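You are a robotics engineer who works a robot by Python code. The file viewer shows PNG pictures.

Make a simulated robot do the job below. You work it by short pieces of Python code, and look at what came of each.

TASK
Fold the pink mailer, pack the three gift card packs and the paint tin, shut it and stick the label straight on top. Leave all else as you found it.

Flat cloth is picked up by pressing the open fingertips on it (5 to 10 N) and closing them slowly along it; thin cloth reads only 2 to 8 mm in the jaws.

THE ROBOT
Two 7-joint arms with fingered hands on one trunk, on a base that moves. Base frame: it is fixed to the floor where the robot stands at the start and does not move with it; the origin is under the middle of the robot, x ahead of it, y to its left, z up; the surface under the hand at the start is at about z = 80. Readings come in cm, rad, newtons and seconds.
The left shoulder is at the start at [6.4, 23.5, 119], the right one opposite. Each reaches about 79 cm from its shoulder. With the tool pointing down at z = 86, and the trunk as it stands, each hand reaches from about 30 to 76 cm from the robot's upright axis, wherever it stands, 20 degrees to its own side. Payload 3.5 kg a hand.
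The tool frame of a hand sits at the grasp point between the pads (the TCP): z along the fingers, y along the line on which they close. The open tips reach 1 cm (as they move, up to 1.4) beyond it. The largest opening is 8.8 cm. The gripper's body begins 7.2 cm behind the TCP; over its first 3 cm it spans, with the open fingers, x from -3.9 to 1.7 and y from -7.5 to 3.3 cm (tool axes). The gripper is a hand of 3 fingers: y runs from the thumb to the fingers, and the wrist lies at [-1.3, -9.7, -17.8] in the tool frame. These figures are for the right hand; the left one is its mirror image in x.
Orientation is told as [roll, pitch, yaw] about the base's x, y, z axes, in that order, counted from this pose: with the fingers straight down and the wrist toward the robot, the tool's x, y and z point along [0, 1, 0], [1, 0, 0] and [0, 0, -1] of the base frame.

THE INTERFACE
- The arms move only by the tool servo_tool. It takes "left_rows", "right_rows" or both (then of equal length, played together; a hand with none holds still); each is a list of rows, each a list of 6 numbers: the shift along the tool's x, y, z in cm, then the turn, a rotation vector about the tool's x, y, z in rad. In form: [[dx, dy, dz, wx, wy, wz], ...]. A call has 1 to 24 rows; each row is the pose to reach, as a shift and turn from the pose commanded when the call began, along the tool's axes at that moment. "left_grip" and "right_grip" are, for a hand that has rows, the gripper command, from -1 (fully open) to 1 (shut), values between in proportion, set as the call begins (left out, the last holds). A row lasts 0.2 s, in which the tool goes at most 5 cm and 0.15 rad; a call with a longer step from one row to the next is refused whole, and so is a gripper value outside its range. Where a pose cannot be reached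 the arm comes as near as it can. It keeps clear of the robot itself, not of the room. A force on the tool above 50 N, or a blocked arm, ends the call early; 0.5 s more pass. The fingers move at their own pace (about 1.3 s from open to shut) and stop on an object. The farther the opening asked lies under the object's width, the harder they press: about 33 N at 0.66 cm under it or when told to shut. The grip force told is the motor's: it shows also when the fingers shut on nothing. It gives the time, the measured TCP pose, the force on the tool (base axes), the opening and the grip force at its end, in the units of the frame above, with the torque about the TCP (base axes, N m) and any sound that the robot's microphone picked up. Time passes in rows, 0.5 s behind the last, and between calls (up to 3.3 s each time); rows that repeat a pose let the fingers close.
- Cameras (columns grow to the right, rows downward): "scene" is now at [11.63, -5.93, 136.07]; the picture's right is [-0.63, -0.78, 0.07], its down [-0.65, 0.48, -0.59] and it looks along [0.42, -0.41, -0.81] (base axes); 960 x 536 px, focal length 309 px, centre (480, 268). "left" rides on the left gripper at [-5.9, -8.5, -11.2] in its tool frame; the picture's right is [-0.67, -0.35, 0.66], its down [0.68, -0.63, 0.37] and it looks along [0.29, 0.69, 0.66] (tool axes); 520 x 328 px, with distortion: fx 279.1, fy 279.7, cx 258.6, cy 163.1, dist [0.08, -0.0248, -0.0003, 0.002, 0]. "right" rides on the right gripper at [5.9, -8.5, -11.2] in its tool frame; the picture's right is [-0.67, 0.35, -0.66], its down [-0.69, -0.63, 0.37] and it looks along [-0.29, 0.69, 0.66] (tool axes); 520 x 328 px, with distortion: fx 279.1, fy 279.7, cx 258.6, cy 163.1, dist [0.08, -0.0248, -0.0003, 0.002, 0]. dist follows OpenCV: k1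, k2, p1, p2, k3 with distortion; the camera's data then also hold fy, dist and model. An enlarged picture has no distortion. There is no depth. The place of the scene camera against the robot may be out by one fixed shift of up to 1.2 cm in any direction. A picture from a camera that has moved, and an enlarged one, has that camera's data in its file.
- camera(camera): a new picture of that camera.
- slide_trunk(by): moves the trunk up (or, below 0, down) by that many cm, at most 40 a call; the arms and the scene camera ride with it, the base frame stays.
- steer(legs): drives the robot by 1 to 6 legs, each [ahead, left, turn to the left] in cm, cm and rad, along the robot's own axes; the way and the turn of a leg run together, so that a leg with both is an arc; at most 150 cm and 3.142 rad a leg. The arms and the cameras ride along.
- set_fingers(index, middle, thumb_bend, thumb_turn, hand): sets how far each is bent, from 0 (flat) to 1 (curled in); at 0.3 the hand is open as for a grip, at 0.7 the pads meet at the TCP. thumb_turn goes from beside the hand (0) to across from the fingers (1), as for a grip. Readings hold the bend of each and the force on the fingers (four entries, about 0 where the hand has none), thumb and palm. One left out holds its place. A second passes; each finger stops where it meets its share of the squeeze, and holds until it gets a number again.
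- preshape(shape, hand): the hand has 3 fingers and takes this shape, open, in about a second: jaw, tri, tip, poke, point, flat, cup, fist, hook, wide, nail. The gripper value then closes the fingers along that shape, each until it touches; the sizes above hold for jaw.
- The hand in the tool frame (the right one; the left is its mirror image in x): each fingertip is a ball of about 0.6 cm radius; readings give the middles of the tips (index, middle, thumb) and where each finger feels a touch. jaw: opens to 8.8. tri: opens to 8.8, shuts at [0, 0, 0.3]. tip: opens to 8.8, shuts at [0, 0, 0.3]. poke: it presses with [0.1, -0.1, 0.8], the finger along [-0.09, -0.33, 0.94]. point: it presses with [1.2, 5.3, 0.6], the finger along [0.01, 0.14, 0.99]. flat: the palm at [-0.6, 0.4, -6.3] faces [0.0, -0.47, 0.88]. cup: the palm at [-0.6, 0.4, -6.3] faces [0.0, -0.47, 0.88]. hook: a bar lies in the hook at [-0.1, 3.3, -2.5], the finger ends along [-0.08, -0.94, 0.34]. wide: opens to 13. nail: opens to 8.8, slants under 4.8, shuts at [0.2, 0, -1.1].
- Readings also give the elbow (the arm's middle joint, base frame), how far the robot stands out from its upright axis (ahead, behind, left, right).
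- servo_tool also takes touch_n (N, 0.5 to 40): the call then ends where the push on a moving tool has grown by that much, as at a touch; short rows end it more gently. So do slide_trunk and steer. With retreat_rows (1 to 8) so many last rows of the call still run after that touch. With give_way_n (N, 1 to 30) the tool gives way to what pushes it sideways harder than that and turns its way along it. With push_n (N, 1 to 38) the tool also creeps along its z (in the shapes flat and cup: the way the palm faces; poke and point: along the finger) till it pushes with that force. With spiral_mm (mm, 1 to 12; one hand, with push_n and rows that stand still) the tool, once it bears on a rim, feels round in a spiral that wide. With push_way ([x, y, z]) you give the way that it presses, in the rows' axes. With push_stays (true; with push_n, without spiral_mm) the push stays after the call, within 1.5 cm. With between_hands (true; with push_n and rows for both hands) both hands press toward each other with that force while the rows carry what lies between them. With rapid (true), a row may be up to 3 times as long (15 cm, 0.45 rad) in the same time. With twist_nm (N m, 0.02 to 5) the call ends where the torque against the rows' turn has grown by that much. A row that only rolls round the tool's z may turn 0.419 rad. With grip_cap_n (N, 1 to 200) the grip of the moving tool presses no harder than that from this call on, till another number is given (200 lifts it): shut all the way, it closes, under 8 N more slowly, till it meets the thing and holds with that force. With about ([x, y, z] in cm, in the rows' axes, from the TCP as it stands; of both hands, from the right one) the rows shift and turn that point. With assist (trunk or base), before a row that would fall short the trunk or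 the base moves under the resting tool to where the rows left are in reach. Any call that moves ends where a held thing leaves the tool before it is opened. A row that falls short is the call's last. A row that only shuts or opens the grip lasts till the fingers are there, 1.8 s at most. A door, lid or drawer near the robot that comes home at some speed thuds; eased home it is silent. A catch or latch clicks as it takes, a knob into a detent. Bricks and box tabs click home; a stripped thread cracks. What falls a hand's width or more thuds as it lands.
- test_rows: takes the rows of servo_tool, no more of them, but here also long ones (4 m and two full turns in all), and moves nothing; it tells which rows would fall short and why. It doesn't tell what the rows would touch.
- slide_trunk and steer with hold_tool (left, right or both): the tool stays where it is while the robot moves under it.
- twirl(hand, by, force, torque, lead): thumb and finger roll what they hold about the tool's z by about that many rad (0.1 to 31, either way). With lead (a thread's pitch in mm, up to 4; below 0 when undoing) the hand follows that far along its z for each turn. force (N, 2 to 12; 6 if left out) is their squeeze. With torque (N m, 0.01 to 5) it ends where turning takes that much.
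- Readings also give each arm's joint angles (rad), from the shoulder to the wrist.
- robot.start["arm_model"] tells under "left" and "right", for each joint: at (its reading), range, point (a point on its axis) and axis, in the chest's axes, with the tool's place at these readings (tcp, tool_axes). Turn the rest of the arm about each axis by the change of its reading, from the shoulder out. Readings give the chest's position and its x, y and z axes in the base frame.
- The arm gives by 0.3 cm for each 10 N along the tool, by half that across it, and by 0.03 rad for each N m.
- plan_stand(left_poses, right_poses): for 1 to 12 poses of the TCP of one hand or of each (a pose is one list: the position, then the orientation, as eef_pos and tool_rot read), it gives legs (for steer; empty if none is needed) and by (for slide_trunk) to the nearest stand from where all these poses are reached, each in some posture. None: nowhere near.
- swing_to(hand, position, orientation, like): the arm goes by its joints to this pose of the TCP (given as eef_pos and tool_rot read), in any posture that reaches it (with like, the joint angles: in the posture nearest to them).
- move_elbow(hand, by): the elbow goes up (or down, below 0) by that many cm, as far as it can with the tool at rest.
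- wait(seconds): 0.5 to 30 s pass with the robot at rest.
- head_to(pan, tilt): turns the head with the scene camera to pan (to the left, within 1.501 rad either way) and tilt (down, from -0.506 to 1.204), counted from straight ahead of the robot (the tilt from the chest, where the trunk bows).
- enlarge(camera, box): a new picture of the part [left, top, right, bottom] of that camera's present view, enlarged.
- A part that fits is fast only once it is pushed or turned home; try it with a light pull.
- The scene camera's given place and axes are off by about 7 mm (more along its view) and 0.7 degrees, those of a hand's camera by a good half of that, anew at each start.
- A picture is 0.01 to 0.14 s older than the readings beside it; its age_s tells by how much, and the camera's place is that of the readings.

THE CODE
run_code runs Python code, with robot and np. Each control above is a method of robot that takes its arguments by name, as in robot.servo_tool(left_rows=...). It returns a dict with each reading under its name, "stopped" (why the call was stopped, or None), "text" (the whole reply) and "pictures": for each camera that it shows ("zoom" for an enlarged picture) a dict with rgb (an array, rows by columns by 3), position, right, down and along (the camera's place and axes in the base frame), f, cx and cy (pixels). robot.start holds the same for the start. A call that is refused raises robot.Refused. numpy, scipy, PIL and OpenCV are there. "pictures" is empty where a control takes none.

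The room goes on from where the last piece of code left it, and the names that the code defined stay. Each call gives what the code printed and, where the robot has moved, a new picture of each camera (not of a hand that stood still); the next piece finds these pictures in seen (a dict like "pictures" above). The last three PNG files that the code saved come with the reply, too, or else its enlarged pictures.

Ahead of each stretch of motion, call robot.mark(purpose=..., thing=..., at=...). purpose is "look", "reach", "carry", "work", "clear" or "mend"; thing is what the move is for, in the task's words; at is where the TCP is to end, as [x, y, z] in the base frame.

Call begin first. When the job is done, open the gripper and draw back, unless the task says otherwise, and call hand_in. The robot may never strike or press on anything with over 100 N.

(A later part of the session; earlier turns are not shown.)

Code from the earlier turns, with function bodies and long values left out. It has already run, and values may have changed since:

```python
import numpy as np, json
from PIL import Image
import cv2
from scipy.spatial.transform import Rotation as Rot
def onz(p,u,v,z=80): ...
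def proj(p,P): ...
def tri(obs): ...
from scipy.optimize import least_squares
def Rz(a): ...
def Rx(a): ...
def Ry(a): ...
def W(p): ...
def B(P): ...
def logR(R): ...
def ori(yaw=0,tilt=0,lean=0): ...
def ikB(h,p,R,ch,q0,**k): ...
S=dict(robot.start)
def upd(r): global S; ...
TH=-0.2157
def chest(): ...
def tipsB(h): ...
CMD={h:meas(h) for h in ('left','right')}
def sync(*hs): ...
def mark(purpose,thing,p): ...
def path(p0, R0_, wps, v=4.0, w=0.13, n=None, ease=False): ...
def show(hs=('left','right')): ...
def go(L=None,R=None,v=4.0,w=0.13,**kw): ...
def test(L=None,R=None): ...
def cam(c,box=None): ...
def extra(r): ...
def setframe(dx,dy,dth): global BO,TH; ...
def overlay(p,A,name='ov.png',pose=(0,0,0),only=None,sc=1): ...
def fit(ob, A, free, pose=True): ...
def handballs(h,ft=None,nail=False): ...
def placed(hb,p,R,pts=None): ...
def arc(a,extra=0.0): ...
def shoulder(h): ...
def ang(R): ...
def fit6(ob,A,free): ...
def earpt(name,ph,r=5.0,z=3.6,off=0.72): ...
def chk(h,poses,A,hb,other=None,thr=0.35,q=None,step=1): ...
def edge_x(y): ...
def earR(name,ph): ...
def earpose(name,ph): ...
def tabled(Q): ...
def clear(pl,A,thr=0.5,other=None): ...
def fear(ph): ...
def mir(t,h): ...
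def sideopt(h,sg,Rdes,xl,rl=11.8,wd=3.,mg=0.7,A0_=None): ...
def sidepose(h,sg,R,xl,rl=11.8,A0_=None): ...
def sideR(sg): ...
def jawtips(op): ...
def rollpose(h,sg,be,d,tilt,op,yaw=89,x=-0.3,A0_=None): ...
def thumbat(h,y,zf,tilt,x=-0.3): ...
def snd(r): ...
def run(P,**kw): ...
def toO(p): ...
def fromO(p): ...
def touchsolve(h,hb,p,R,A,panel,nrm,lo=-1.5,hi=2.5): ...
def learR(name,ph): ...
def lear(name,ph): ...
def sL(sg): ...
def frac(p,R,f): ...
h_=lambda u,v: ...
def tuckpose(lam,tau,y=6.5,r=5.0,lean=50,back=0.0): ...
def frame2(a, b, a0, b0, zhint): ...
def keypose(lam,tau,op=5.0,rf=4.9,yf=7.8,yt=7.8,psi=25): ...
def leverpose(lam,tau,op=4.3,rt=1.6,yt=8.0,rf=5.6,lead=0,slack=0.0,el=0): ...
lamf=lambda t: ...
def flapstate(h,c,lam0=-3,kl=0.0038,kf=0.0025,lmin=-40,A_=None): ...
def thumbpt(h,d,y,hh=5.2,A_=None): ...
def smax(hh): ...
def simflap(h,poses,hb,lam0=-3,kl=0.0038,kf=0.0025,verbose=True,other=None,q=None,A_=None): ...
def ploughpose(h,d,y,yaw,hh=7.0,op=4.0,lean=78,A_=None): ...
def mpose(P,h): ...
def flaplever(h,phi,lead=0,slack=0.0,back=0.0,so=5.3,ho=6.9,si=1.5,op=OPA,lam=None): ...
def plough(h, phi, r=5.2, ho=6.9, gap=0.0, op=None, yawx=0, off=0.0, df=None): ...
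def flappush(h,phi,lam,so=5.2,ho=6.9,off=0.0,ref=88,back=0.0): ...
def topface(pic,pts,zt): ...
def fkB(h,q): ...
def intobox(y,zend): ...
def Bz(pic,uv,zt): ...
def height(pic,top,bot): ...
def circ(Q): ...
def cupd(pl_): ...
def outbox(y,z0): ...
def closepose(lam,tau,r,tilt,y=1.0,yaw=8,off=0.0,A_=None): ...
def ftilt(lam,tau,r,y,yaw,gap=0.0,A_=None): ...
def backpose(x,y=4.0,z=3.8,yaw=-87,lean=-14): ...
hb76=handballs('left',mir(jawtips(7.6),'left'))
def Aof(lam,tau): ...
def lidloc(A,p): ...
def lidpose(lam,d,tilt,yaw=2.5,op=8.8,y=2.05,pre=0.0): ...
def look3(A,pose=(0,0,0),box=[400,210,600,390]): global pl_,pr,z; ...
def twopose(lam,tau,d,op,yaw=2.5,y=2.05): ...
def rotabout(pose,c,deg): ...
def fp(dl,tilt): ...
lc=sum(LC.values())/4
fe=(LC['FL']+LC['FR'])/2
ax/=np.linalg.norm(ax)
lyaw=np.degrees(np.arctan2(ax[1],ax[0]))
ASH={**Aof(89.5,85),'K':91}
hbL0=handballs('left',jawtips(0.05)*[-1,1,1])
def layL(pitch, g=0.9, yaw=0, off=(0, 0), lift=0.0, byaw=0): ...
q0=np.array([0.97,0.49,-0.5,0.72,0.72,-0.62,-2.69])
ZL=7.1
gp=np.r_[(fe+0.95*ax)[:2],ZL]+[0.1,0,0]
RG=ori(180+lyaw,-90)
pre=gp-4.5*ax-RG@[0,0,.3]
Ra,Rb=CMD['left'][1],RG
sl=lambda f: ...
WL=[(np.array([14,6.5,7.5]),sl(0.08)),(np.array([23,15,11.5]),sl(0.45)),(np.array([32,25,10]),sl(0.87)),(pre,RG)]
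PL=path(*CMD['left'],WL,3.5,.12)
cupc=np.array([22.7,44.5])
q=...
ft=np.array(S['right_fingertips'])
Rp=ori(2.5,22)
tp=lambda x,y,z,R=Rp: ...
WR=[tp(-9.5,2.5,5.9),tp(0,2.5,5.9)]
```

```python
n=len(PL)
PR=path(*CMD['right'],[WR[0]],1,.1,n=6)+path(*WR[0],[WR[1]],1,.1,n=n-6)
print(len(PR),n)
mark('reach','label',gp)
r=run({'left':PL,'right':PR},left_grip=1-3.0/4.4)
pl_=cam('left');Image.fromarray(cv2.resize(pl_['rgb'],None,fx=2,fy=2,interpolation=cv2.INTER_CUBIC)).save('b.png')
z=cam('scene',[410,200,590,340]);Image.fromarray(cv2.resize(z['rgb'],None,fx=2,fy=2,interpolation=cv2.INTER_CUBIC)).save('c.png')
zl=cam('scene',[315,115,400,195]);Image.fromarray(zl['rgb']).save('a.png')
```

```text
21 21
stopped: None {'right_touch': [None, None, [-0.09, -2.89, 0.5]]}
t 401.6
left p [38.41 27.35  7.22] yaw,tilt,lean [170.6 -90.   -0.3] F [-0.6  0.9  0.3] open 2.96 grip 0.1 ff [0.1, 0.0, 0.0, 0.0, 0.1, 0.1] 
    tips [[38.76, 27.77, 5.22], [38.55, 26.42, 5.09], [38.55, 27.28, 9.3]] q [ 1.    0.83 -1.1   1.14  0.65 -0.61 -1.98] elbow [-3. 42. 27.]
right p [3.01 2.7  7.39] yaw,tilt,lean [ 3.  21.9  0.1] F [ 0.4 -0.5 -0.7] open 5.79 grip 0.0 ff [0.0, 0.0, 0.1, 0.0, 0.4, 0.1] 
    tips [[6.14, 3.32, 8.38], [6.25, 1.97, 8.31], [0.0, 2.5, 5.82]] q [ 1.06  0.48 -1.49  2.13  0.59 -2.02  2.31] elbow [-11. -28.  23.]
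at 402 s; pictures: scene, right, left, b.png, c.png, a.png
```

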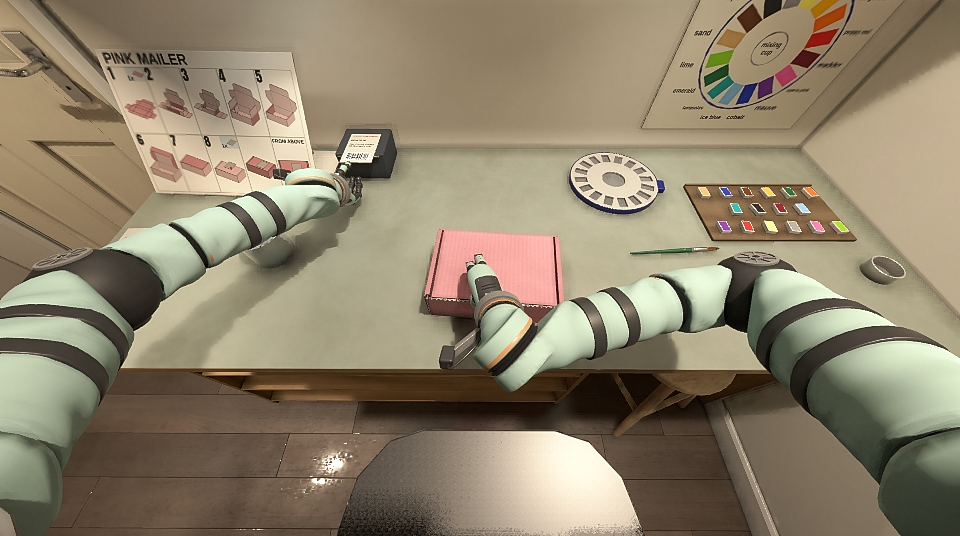

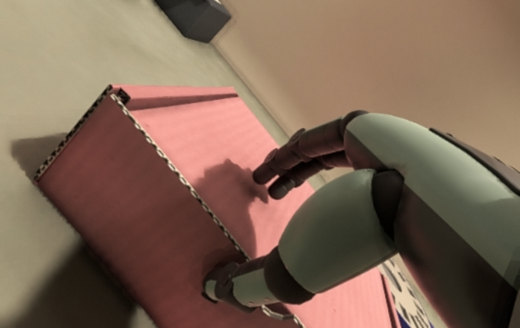

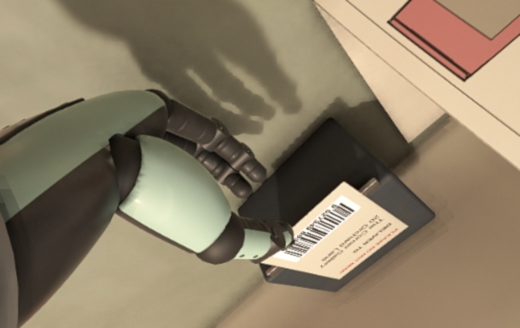

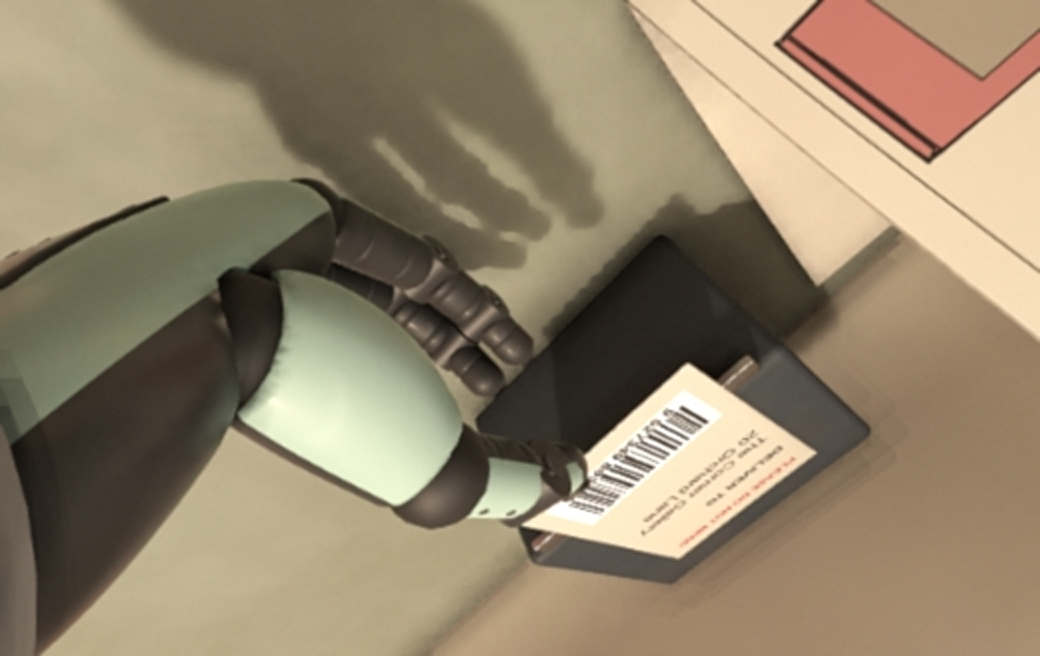

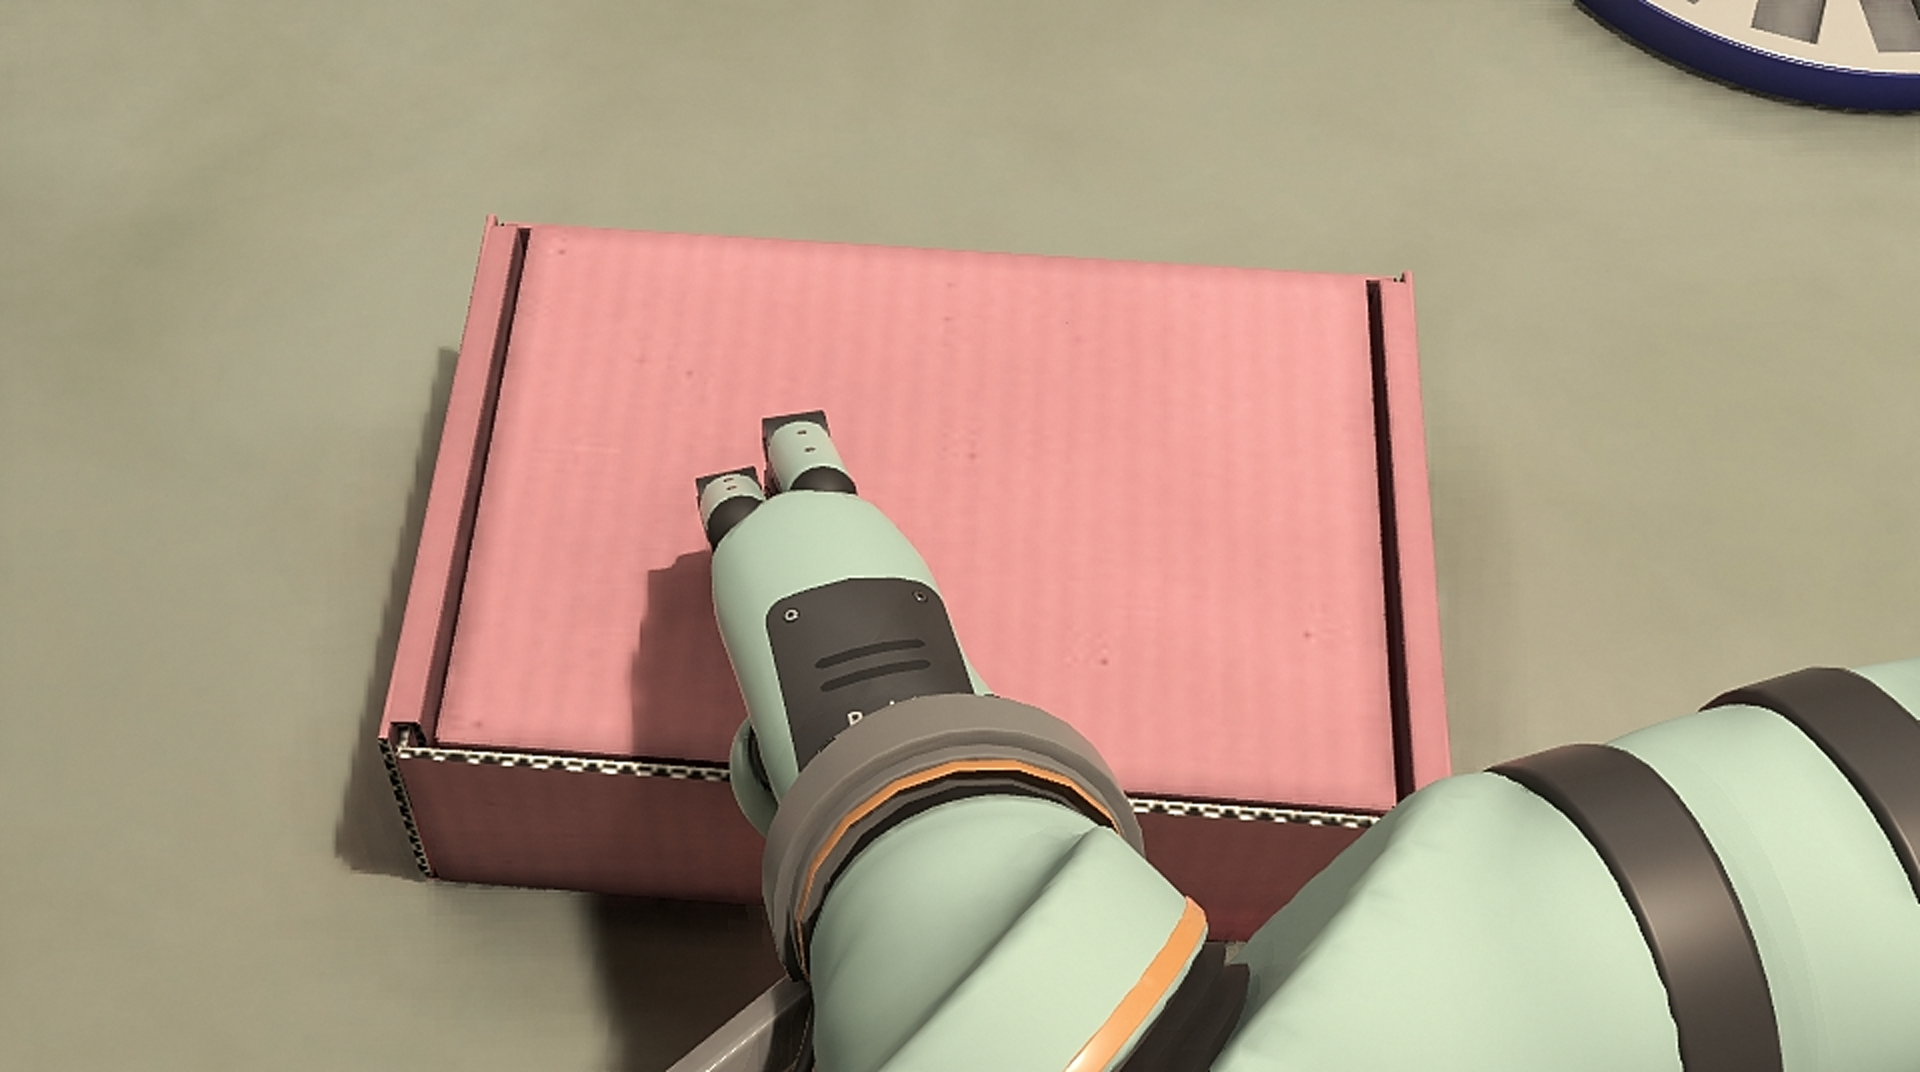

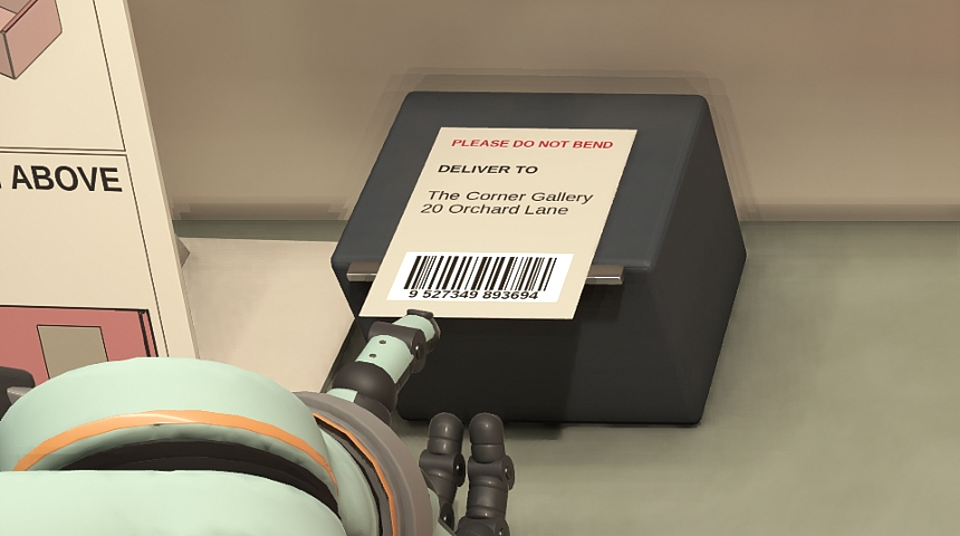

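```python
cS2={'FL':(358.5,316),'FR':(573.5,319),'BR':(637,130),'BL':(440,128)}
cL2={'FL':h_(688,362),'BL':h_(816,453),'BR':h_(680,558),'FR':h_(521,524)}
XS={}
for k in cL2:
    X,e=tri([(zl,*cS2[k]),(pl_,*cL2[k])]);XS[k]=B(X);print(k,B(X).round(2),e)
print('bar left front top',B(tri([(zl,347,274),(pl_,*h_(746,356))])[0]).round(2))
LW,LL=7.7,11.55
def labpts(x): # x,y,z,yaw,pitch,roll of the label's middle
    Q=Rz(x[3])@Ry(x[4])@Rx(x[5]);return {k:x[:3]+Q@np.array([a*LL/2,b*LW/2,0]) for k,(a,b) in {'FL':(-1,1),'FR':(-1,-1),'BL':(1,1),'BR':(1,-1)}.items()}
def labfit(ob,x0,flat=False):
    def rs(x):
        P=labpts(x);return np.r_[np.concatenate([(proj(p,W(P[k]))[0]-uv)*w for p,c,w in ob for k,uv in c.items()]),x[4:]*(1e3 if flat else 0.01)]
    s=least_squares(rs,x0);print('label',s.x[:3].round(2),np.degrees(s.x[3:]).round(1),'res',s.fun[:-2].round(1));return s.x
x0=np.r_[lc,np.radians(lyaw),0,0]
xa=labfit([(pl_,cL2,1)],x0,True);xb=labfit([(pl_,cL2,1),(zl,cS2,.25)],x0,False)
ob=[(z,'lid',(15.1,10.8),h_(531,227)),(z,'lid',(15.1,-10.8),h_(1366,275)),(z,'lid',(30.1,10.8),h_(437,738)),(z,'lid',(30.1,-10.8),h_(1395,804)),(z,'F',(-7.7,11.6),h_(436,877)),(z,'F',(-15.05,11.6),h_(403,749))]
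A1,pp=fit(ob,{**ASH},['lid','F'],pose=True)
overlay(z,A1,'c.png',pose=pp,sc=2,only=['lid','F'])
```

```text
FL [42.64 30.38  7.31] [0.09, 0.09]
BL [53.97 28.5   7.35] [0.07, 0.07]
BR [52.81 20.95  7.33] [0.04, 0.04]
FR [41.63 22.82  7.3 ] [0.07, 0.07]
bar left front top [45.37 31.13  7.05]
label [48.07 25.52  7.13] [-9.2 -0.  -0. ] res [ 1.2  1.8  0.2 -0.4  0.3 -0.7 -1.7 -1.2]
label [47.9  25.63  7.24] [-9.4  0.  -1. ] res [ 1.5  0.1  0.4 -1.   0.9  0.4 -1.8 -0.1  0.8  0.6  0.2 -0.3  0.6 -0.3  0.9  0.6]
pose [ 7.986 -1.658 -0.22 ] {'lid': 90.6, 'F': 87.3} res [ 0.2  0.4 -0.9  0.6  0.7  0.2  0.7 -0.1  2.9 -0.3 -3.3 -0.6]
at 402 s; pictures: c.png
```

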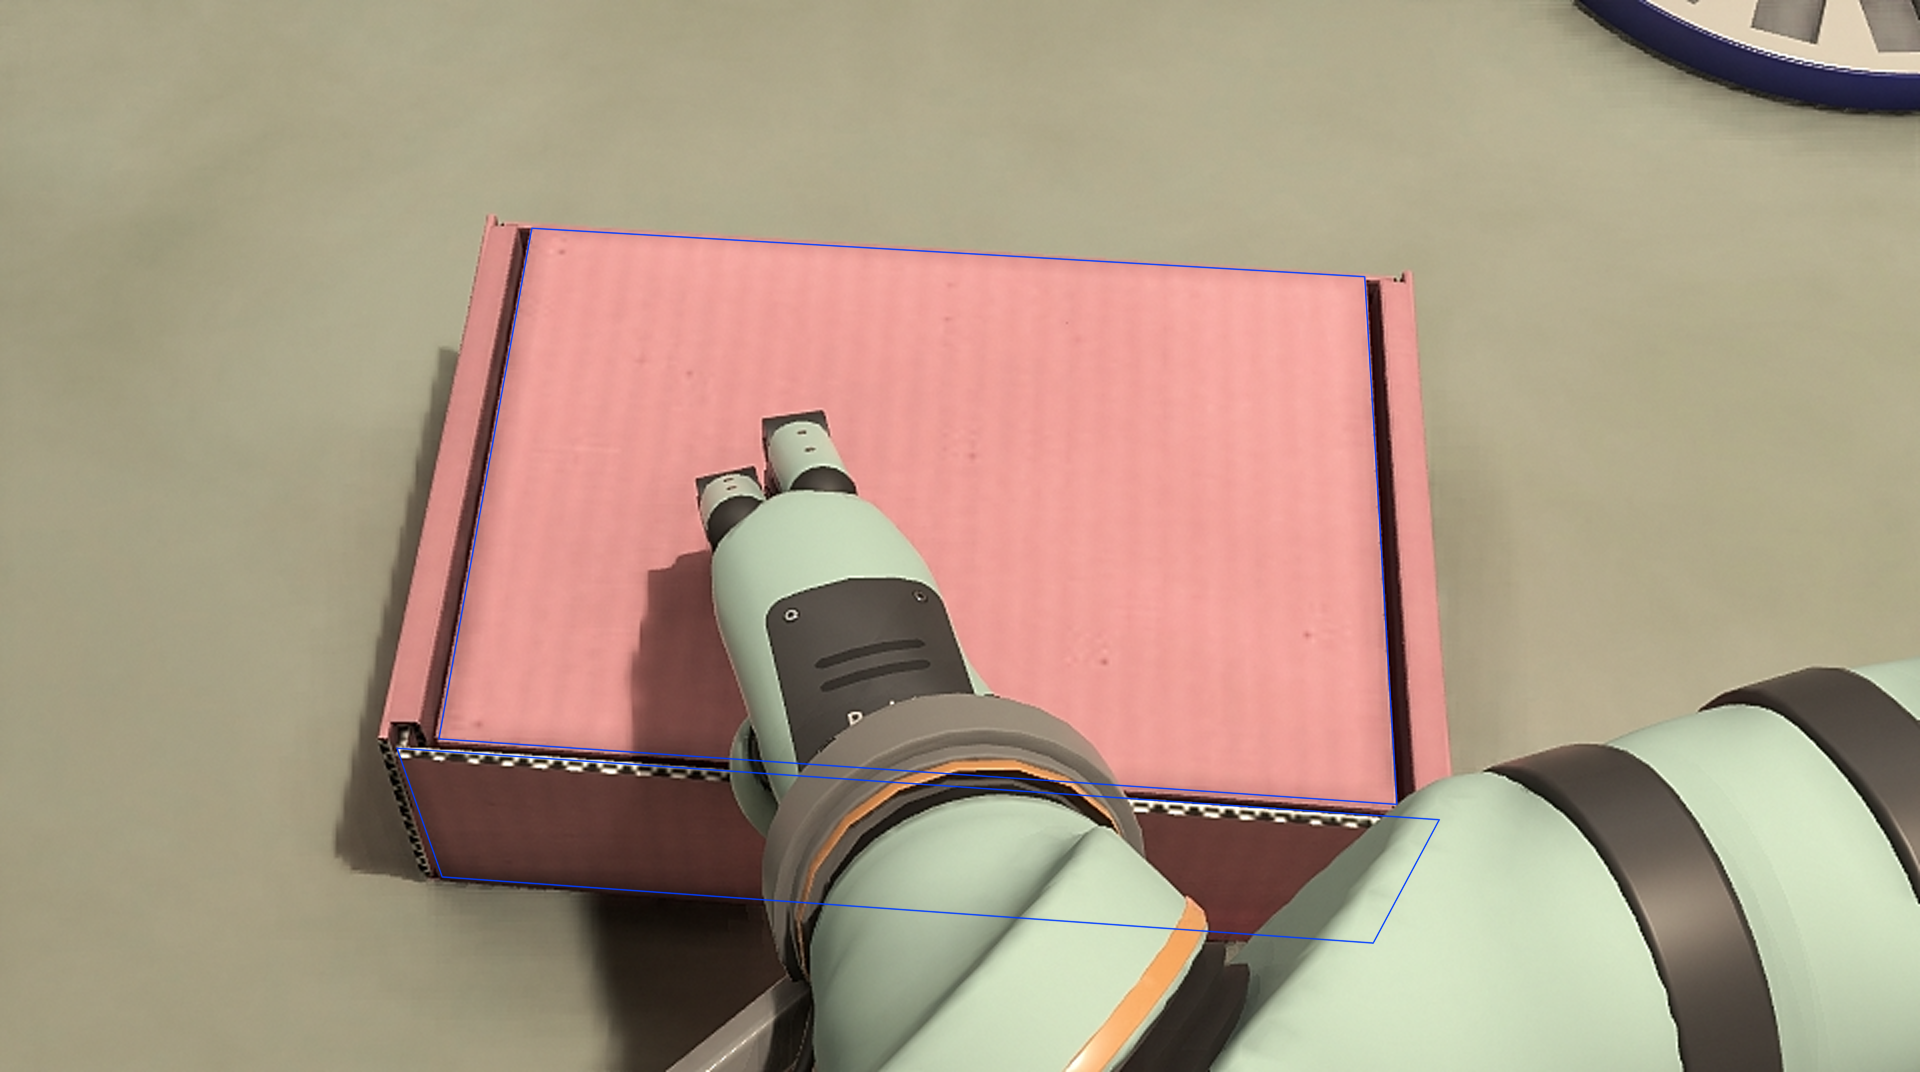

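```python
xl=(xa+xb)/2;xl[4:]=0;xl[:3]=(xl[:3]*2+sum(XS.values())/4)/3
lcW=W(xl[:3]);lyW=xl[3]+TH
setframe(*pp);ASH.update({'lid':90.6,'K':91.0})
lc=B(lcW);lyaw=np.degrees(lyW-TH);ax=np.array([np.cos(lyW-TH),np.sin(lyW-TH),0]);print(lc,lyaw)
RG=ori(180+lyaw,-90);gp=lc-(LL/2-1.2)*ax;PG=gp-RG@[0,0,.3]
show();print(PG,CMD['left'][0],shoulder('left'),shoulder('right'))
RP=ori(90,0);hb4=handballs('right',jawtips(4.0))
Ra=CMD['right'][1];sl=lambda f:Ra@Rot.from_rotvec(f*logR(Ra.T@RP)).as_matrix()
WR=[(CMD['right'][0]+[-0.8,0,2.0],sl(0.04)),(np.array([-3.5,-2,12.5]),sl(0.3)),(np.array([4.5,-8,13.5]),RP)]
PR=path(*CMD['right'],WR,3,.13)
q=chk('right',PR+[(np.array([4.6,-2,8.4]),RP),(np.array([-5,-2,8.4]),RP)],ASH,hb4,thr=0.3)
test(R=PR)
```

```text
frame [ 41.496 -38.311  80.05 ] -0.29609443895577575
[33.002 35.328  7.228] 3.363736411102041
left p [23.35 34.96  7.22] yaw,tilt,lean [-176.8  -90.    -0.3] F [-0.7  0.7  0.3] open 2.96 grip 0.1 ff [0.1, 0.0, 0.0, 0.0, 0.1, 0.1] 
    tips [[23.6, 35.44, 5.22], [23.69, 34.07, 5.09], [23.51, 34.91, 9.3]] q [ 1.    0.83 -1.1   1.14  0.65 -0.61 -1.98] elbow [-21.  40.  27.]
right p [-5.81  3.16  7.39] yaw,tilt,lean [15.6 21.9  0.1] F [ 0.5 -0.4 -0.7] open 5.79 grip 0.0 ff [0.0, 0.0, 0.1, 0.0, 0.4, 0.1] 
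    tips [[-2.89, 4.45, 8.38], [-2.48, 3.16, 8.31], [-8.7, 2.31, 5.82]] q [ 1.06  0.48 -1.49  2.13  0.59 -2.02  2.31] elbow [-12. -30.  23.]
[28.136 35.042  7.228] [23.452 34.902  7.136] [-41.256  22.689  39.017] [-39.148 -24.808  37.673]
0 [-6.2  2.7  9.7] [20. 21. -1.] [ 1.13  0.56 -1.48  2.21  0.64 -1.96  2.24] 0.0 []
1 [-5.1  0.8 10.8] [27. 19. -2.] [ 1.23  0.71 -1.52  2.27  0.63 -1.71  2.1 ] 0.0 []
2 [-4.1 -1.  11.9] [34. 17. -3.] [ 1.31  0.85 -1.55  2.29  0.61 -1.44  1.93] 0.0 []
3 [-3.  -2.4 12.6] [41. 15. -3.] [ 1.38  0.95 -1.58  2.28  0.61 -1.17  1.74] 0.0 []
4 [-1.9 -3.2 12.7] [48. 12. -4.] [ 1.45  1.01 -1.63  2.22  0.64 -0.93  1.54] 0.0 []
5 [-0.8 -4.  12.8] [55. 10. -4.] [ 1.54  1.05 -1.71  2.15  0.71 -0.69  1.31] 0.0 []
6 [ 0.2 -4.8 13. ] [62.  8. -3.] [ 1.68  1.05 -1.85  2.06  0.84 -0.45  1.06] 0.0 []
7 [ 1.3 -5.6 13.1] [69.  6. -3.] [ 1.9   0.98 -2.12  1.96  1.02 -0.15  0.76] 0.0 []
8 [ 2.4 -6.4 13.2] [76.  4. -2.] [ 2.13  0.77 -2.49  1.84  0.97  0.26  0.71] 0.0 []
9 [ 3.4 -7.2 13.4] [83.  2. -1.] [ 2.15  0.71 -2.55  1.73  0.61  0.46  0.93] 0.3 []
10 [ 4.5 -8.  13.5] [90. -0.  0.] [ 2.11  0.71 -2.53  1.6   0.29  0.62  1.06] 0.0 []
11 [ 4.6 -2.   8.4] [90. -0.  0.] [ 1.96  0.56 -2.4   1.47  0.28  0.51  1.18] 0.0 [('lid', 'i2', 0.0), ('lid', 'm2', -0.0), ('lid', 't2', -0.0)]
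12 [-5.  -2.   8.4] [90. -0.  0.] [ 1.98  0.69 -2.3   1.9   0.38  0.11  1.2 ] 0.0 [('lid', 'i2', 0.3), ('lid', 'm2', 0.2), ('lid', 't2', 0.3)]
every row is in reach
right fingertips at the last pose, as now bent (base frame): [[43.9, -44.0, 93.2], [45.3, -44.4, 93.2], [42.4, -50.6, 93.2]]
at 402 s; pictures: scene
```

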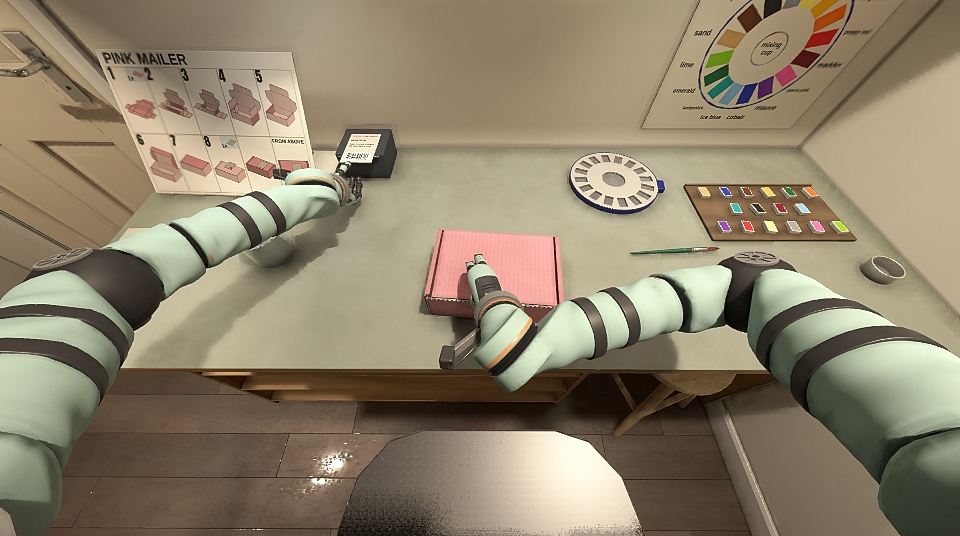

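```python
for yw,ln in [(90,15),(90,25),(80,20),(75,20),(90,35)]:
    RP=ori(yw,0,ln);Ra=CMD['right'][1];sl=lambda f:Ra@Rot.from_rotvec(f*logR(Ra.T@RP)).as_matrix()
    WR=[(CMD['right'][0]+[-0.8,0,2.0],sl(0.04)),(np.array([-3.5,-2,12.5]),sl(0.3)),(np.array([4.5,-8,13.5]),RP)]
    PR=path(*CMD['right'],WR,3,.13);q=np.array(S['right_joint angles']);print(yw,ln,RP[:,2].round(2))
    for i,(p,R) in enumerate(PR+[(np.array([4.6,-2,8.4]),RP),(np.array([-5,-2,8.4]),RP)]):
        q,e,pts=ikB('right',p,R,chest(),q,it=12)
        if i>=len(PR)-1 or i==7: print('   ',i,q.round(2),round(e,1),pts[3].round(0),pts[5].round(0))
```

```text
90 15 [-0.26  0.   -0.97]
    7 [ 2.07  0.83 -2.4   1.9   1.26  0.16  0.68] 0.0 [-11. -31.  52.] [ -1. -17.  30.]
    11 [ 1.96  0.7  -2.39  1.35 -0.09  1.    1.33] 0.0 [ -9. -28.  49.] [ 10. -18.  30.]
    12 [ 1.83  0.53 -2.29  1.2  -0.1   0.92  1.42] 0.0 [ -8. -24.  44.] [ 10. -12.  25.]
    13 [ 1.91  0.67 -2.27  1.7  -0.02  0.51  1.52] 0.0 [ -9. -28.  47.] [  1. -12.  25.]
90 25 [-0.42  0.   -0.91]
    7 [ 2.13  0.72 -2.53  1.81  0.95  0.4   1.01] 0.0 [-11. -28.  53.] [  1. -17.  29.]
    11 [ 1.86  0.65 -2.31  1.15 -0.24  1.28  1.38] 0.0 [ -8. -28.  45.] [ 13. -18.  29.]
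    12 [ 1.73  0.46 -2.24  0.96 -0.23  1.24  1.44] 0.0 [ -7. -23.  40.] [ 13. -12.  24.]
    13 [ 1.84  0.64 -2.23  1.55 -0.12  0.78  1.57] 0.0 [ -8. -28.  45.] [  4. -12.  24.]
80 20 [-0.34  0.06 -0.94]
    7 [ 2.15  0.72 -2.55  1.83  1.1   0.38  0.9 ] 0.6 [-11. -28.  54.] [  0. -17.  30.]
    10 [ 1.96  0.71 -2.42  1.37  0.01  0.96  1.44] 0.0 [ -9. -29.  49.] [ 10. -19.  30.]
    11 [ 1.82  0.55 -2.31  1.23 -0.    0.86  1.54] 0.0 [ -8. -25.  44.] [ 10. -13.  25.]
    12 [ 1.89  0.7  -2.27  1.72  0.09  0.46  1.61] 0.0 [ -9. -29.  47.] [  0. -13.  25.]
75 20 [-0.33  0.09 -0.94]
    7 [ 1.58  1.05 -1.72  1.78  2.19 -0.51 -0.11] 0.0 [-12. -40.  42.] [  2. -18.  30.]
    9 [ 1.43  0.94 -1.48  1.44  2.58 -1.05 -0.39] 0.0 [-11. -38.  38.] [  9. -19.  30.]
    10 [ 1.39  0.73 -1.5   1.3   2.5  -0.95 -0.4 ] 0.0 [ -9. -33.  34.] [  9. -13.  25.]
    11 [ 1.46  0.89 -1.66  1.78  2.21 -0.61 -0.18] 0.0 [-10. -37.  37.] [ -0. -13.  25.]
90 35 [-0.57  0.   -0.82]
    7 [ 1.6   1.03 -1.76  1.84  2.13 -0.44  0.  ] 0.0 [-12. -39.  42.] [  1. -17.  29.]
    12 [ 1.28  0.62 -1.08  0.92  2.78 -1.87 -0.23] 0.0 [ -9. -31.  31.] [ 16. -18.  27.]
    13 [ 1.26  0.36 -1.    0.64  2.61 -1.86 -0.32] 0.0 [ -9. -24.  28.] [ 16. -12.  22.]
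    14 [ 1.06  0.63 -1.02  1.39  2.43 -1.54 -0.1 ] 0.0 [-12. -33.  25.] [  6. -12.  22.]
at 402 s; pictures: none, as the robot has not moved
```

```python
PG=gp-RG@[0,0,.3]+[0,0,-0.03]
pr0,Rr0=CMD['right']
mark('reach','label',PG)
r=go(L=[(PG,RG,1.0)],R=[(pr0+[-0.7,-0.2,2.6],Rr0,2.5),(pr0+[0.5,-1.5,7.0],ori(22,18),2.5)],right_grip=1-4.0/4.4)
tb=tipsB('left');print('tips along label from its front edge',[(round(float((t-lc)@ax+LL/2),2)) for t in tb],'mid z',(tb[:2,2].mean()+tb[2,2])/2)
pl_=cam('left');Image.fromarray(cv2.resize(pl_['rgb'],None,fx=2,fy=2,interpolation=cv2.INTER_CUBIC)).save('b.png')
zl=cam('scene',[315,115,400,195]);Image.fromarray(zl['rgb']).save('a.png')
```

```text
t 403.9
left p [28.06 34.97  7.36] yaw,tilt,lean [-176.5  -89.9    0.3] F [ 0.1 -0.2  0.1] open 2.96 grip 0.0 ff [0.0, 0.0, 0.1, 0.1, 0.1, 0.0] 
    tips [[28.31, 35.44, 5.36], [28.4, 34.07, 5.23], [28.22, 34.95, 9.44]] q [ 1.15  0.67 -1.23  0.76  0.89 -0.44 -2.24] elbow [-17.  36.  28.]
right p [-5.2   1.64 14.25] yaw,tilt,lean [22.  18.2  0.1] F [ 0.5  0.8 -0.4] open 4.04 grip 0.1 ff [0.0, 0.0, 0.0, 0.0, 0.0, 0.0] 
    tips [[-2.98, 3.05, 14.78], [-2.49, 1.75, 14.71], [-7.55, 0.76, 13.18]] q [ 1.2   0.64 -1.35  2.3   0.84 -1.94  2.17] elbow [-11. -33.  28.]
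tips along label from its front edge [1.1, 1.11, 0.98] mid z 7.367765721170402
at 404 s; pictures: scene, right, left, b.png, a.png
```

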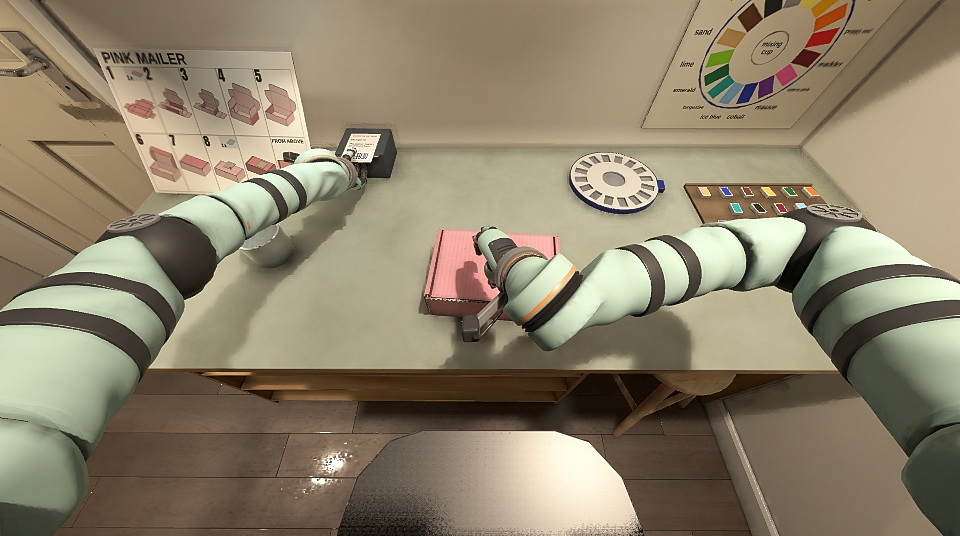

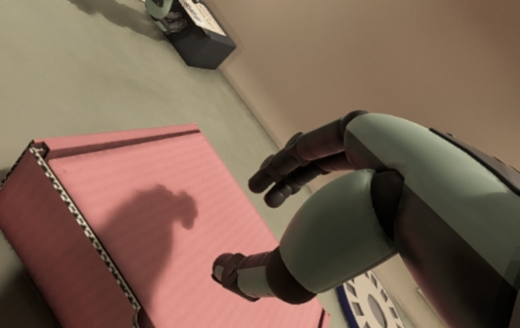

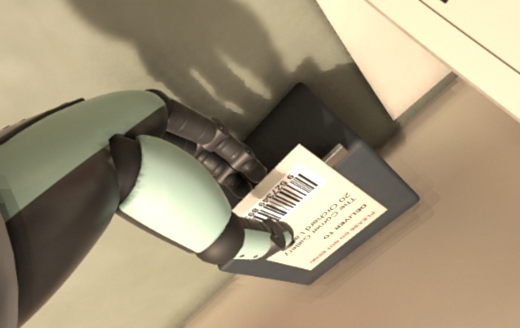

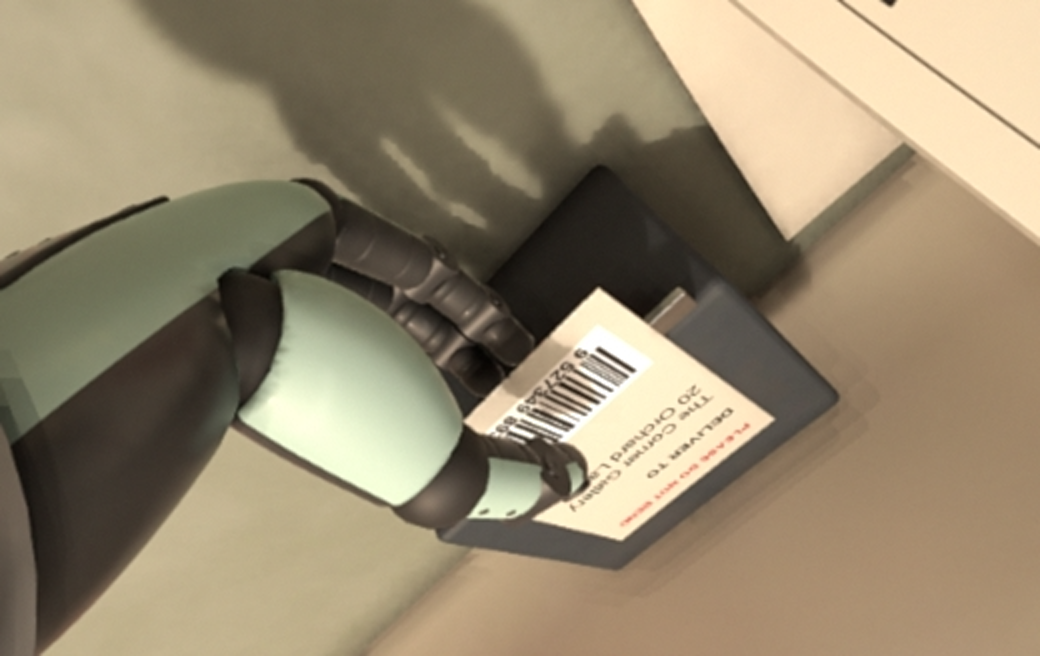

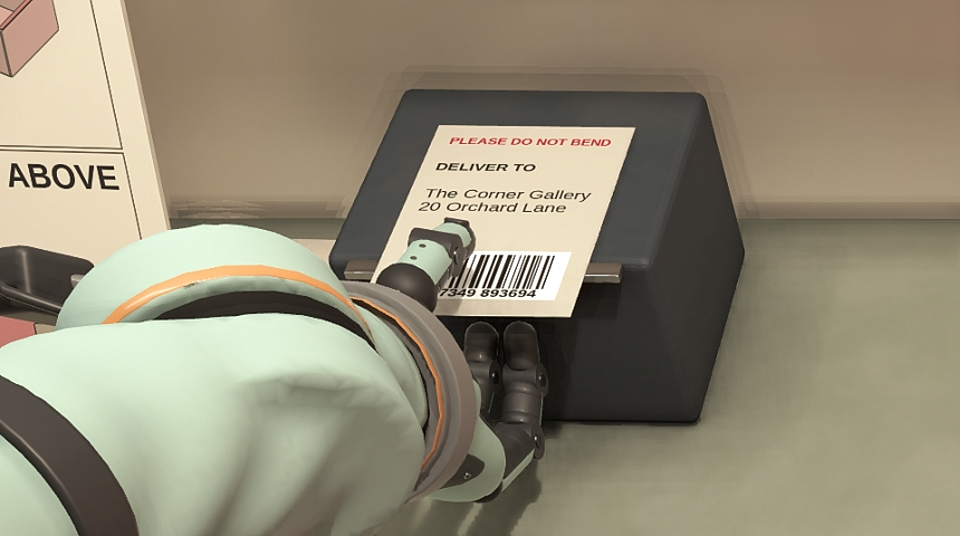

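```python
mark('work','label',PG)
r=upd(robot.servo_tool(left_rows=[[0]*6],left_grip=1,grip_cap_n=12));print(r['stopped'],extra(r));show(['left']);print(S['left_fingertips'])
pl_=cam('left');Image.fromarray(cv2.resize(pl_['rgb'],None,fx=2,fy=2,interpolation=cv2.INTER_CUBIC)).save('b.png')
zl=cam('scene',[315,115,400,195]);Image.fromarray(zl['rgb']).save('a.png')
```

```text
None {'left_mean force': [0.08, -0.1, -0.05], 'left_touch': [[-0.35, -0.01, 0.2], [0.91, -0.08, 0.34], [-0.01, -0.15, 0.18]], 'right_mean force': [-0.02, -0.22, 0.1]}
left p [28.1  34.99  7.39] yaw,tilt,lean [-176.6  -90.     0.3] F [ 1.7 -0.   1.6] open 0.05 grip 12.3 ff [2.6, 3.1, 0.0, 0.0, 7.1, 0.0] 
    tips [[28.24, 35.37, 7.0], [28.5, 34.11, 7.05], [28.33, 34.98, 8.03]] q [ 1.15  0.67 -1.23  0.76  0.89 -0.44 -2.24] elbow [-16.  36.  28.]
[[-0.37, 0.39, 0.17], [0.9, 0.34, 0.35], [0.03, -0.64, 0.23]]
at 406 s; pictures: scene, left, b.png, a.png
```

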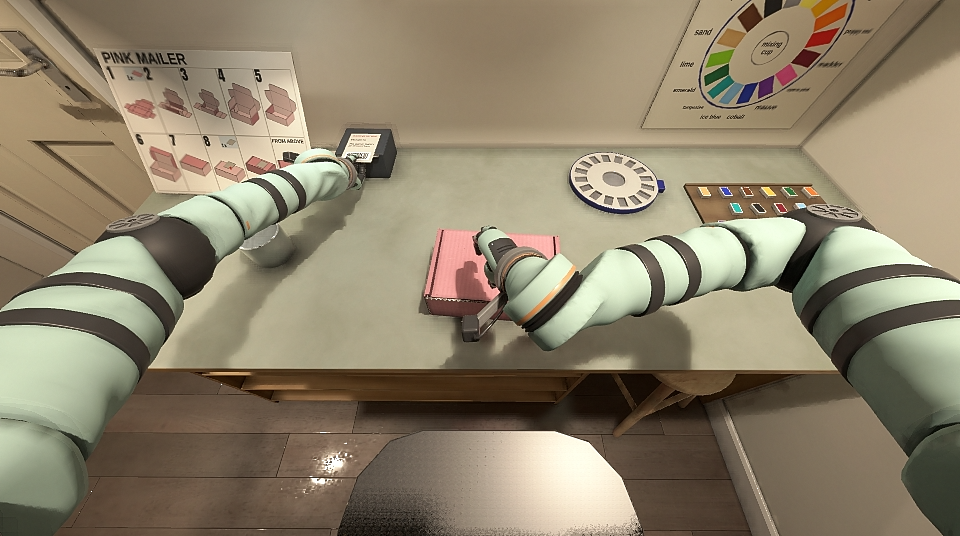

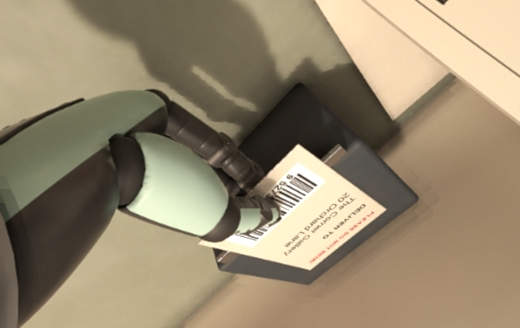

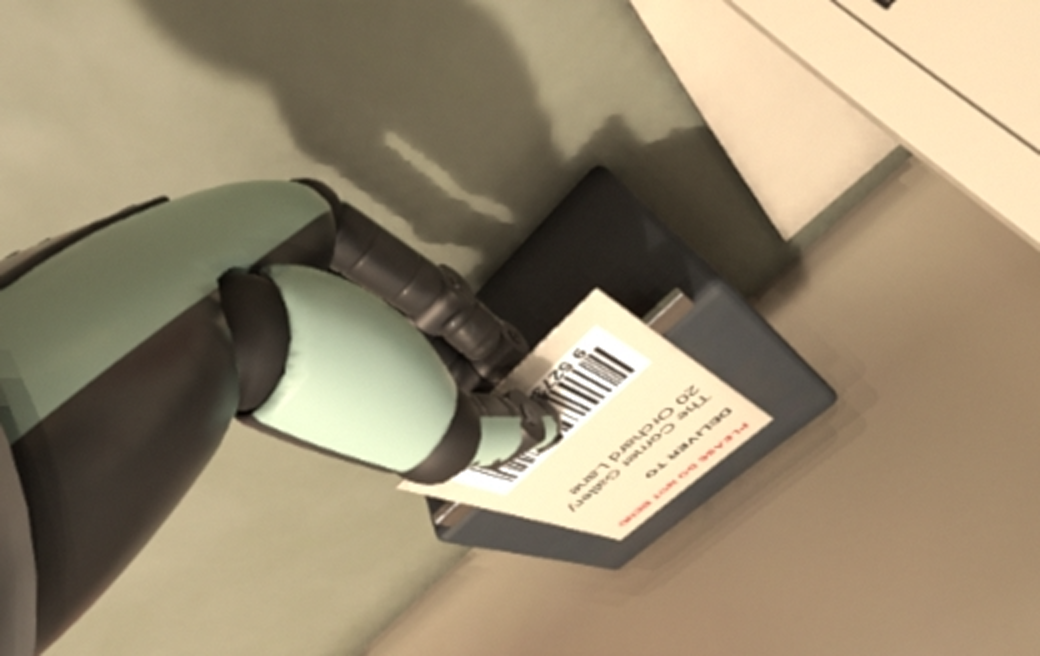

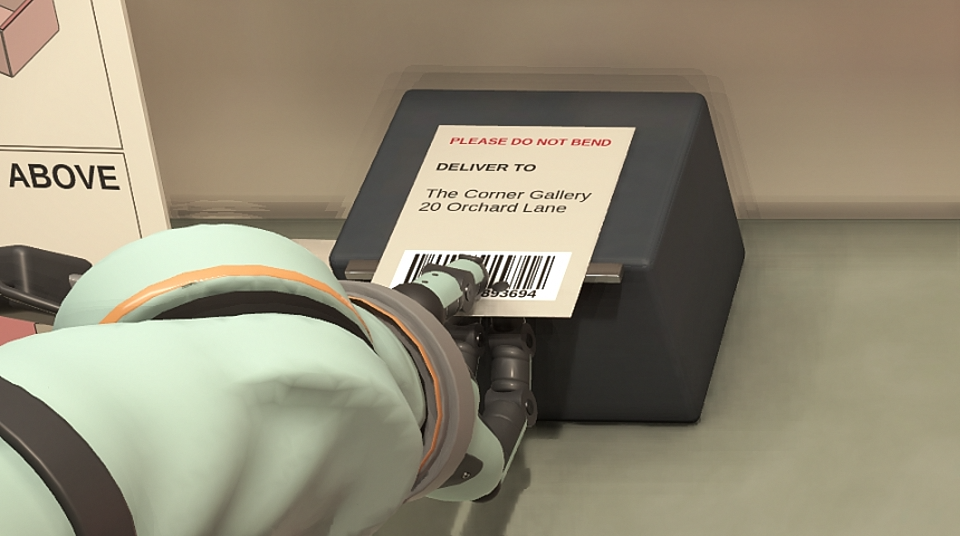

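```python
sync('left');p0,R0l=CMD['left']
mark('work','label',p0-5*ax+[0,0,2.5])
r=go(L=[(p0-1.5*ax+[0,0,0.6],R0l,0.4),(p0-5*ax+[0,0,2.5],R0l,0.5)],touch_n=9);print(S['left_fingertips'])
pl_=cam('left');Image.fromarray(cv2.resize(pl_['rgb'],None,fx=2,fy=2,interpolation=cv2.INTER_CUBIC)).save('b.png')
zl=cam('scene',[310,115,395,195]);Image.fromarray(zl['rgb']).save('a.png')
```

```text
stopped: None {'left_touch': [[-0.5, 0.0, 0.22], [0.97, -0.22, 0.23], [0.02, -0.08, 0.2]]}
t 409.4
left p [23.11 34.75  9.83] yaw,tilt,lean [-176.4  -89.9    0.3] F [0.7 0.  0.4] open 0.0 grip 12.1 ff [5.8, 4.0, 0.0, 0.1, 9.9, 0.0] 
    tips [[23.31, 35.21, 9.45], [23.36, 33.72, 9.65], [23.35, 34.69, 10.28]] q [ 1.03  0.89 -1.11  1.24  0.7  -0.68 -1.93] elbow [-21.  42.  28.]
[[-0.45, 0.38, 0.23], [1.04, 0.19, 0.18], [0.07, -0.45, 0.23]]
at 409 s; pictures: scene, left, b.png, a.png
```

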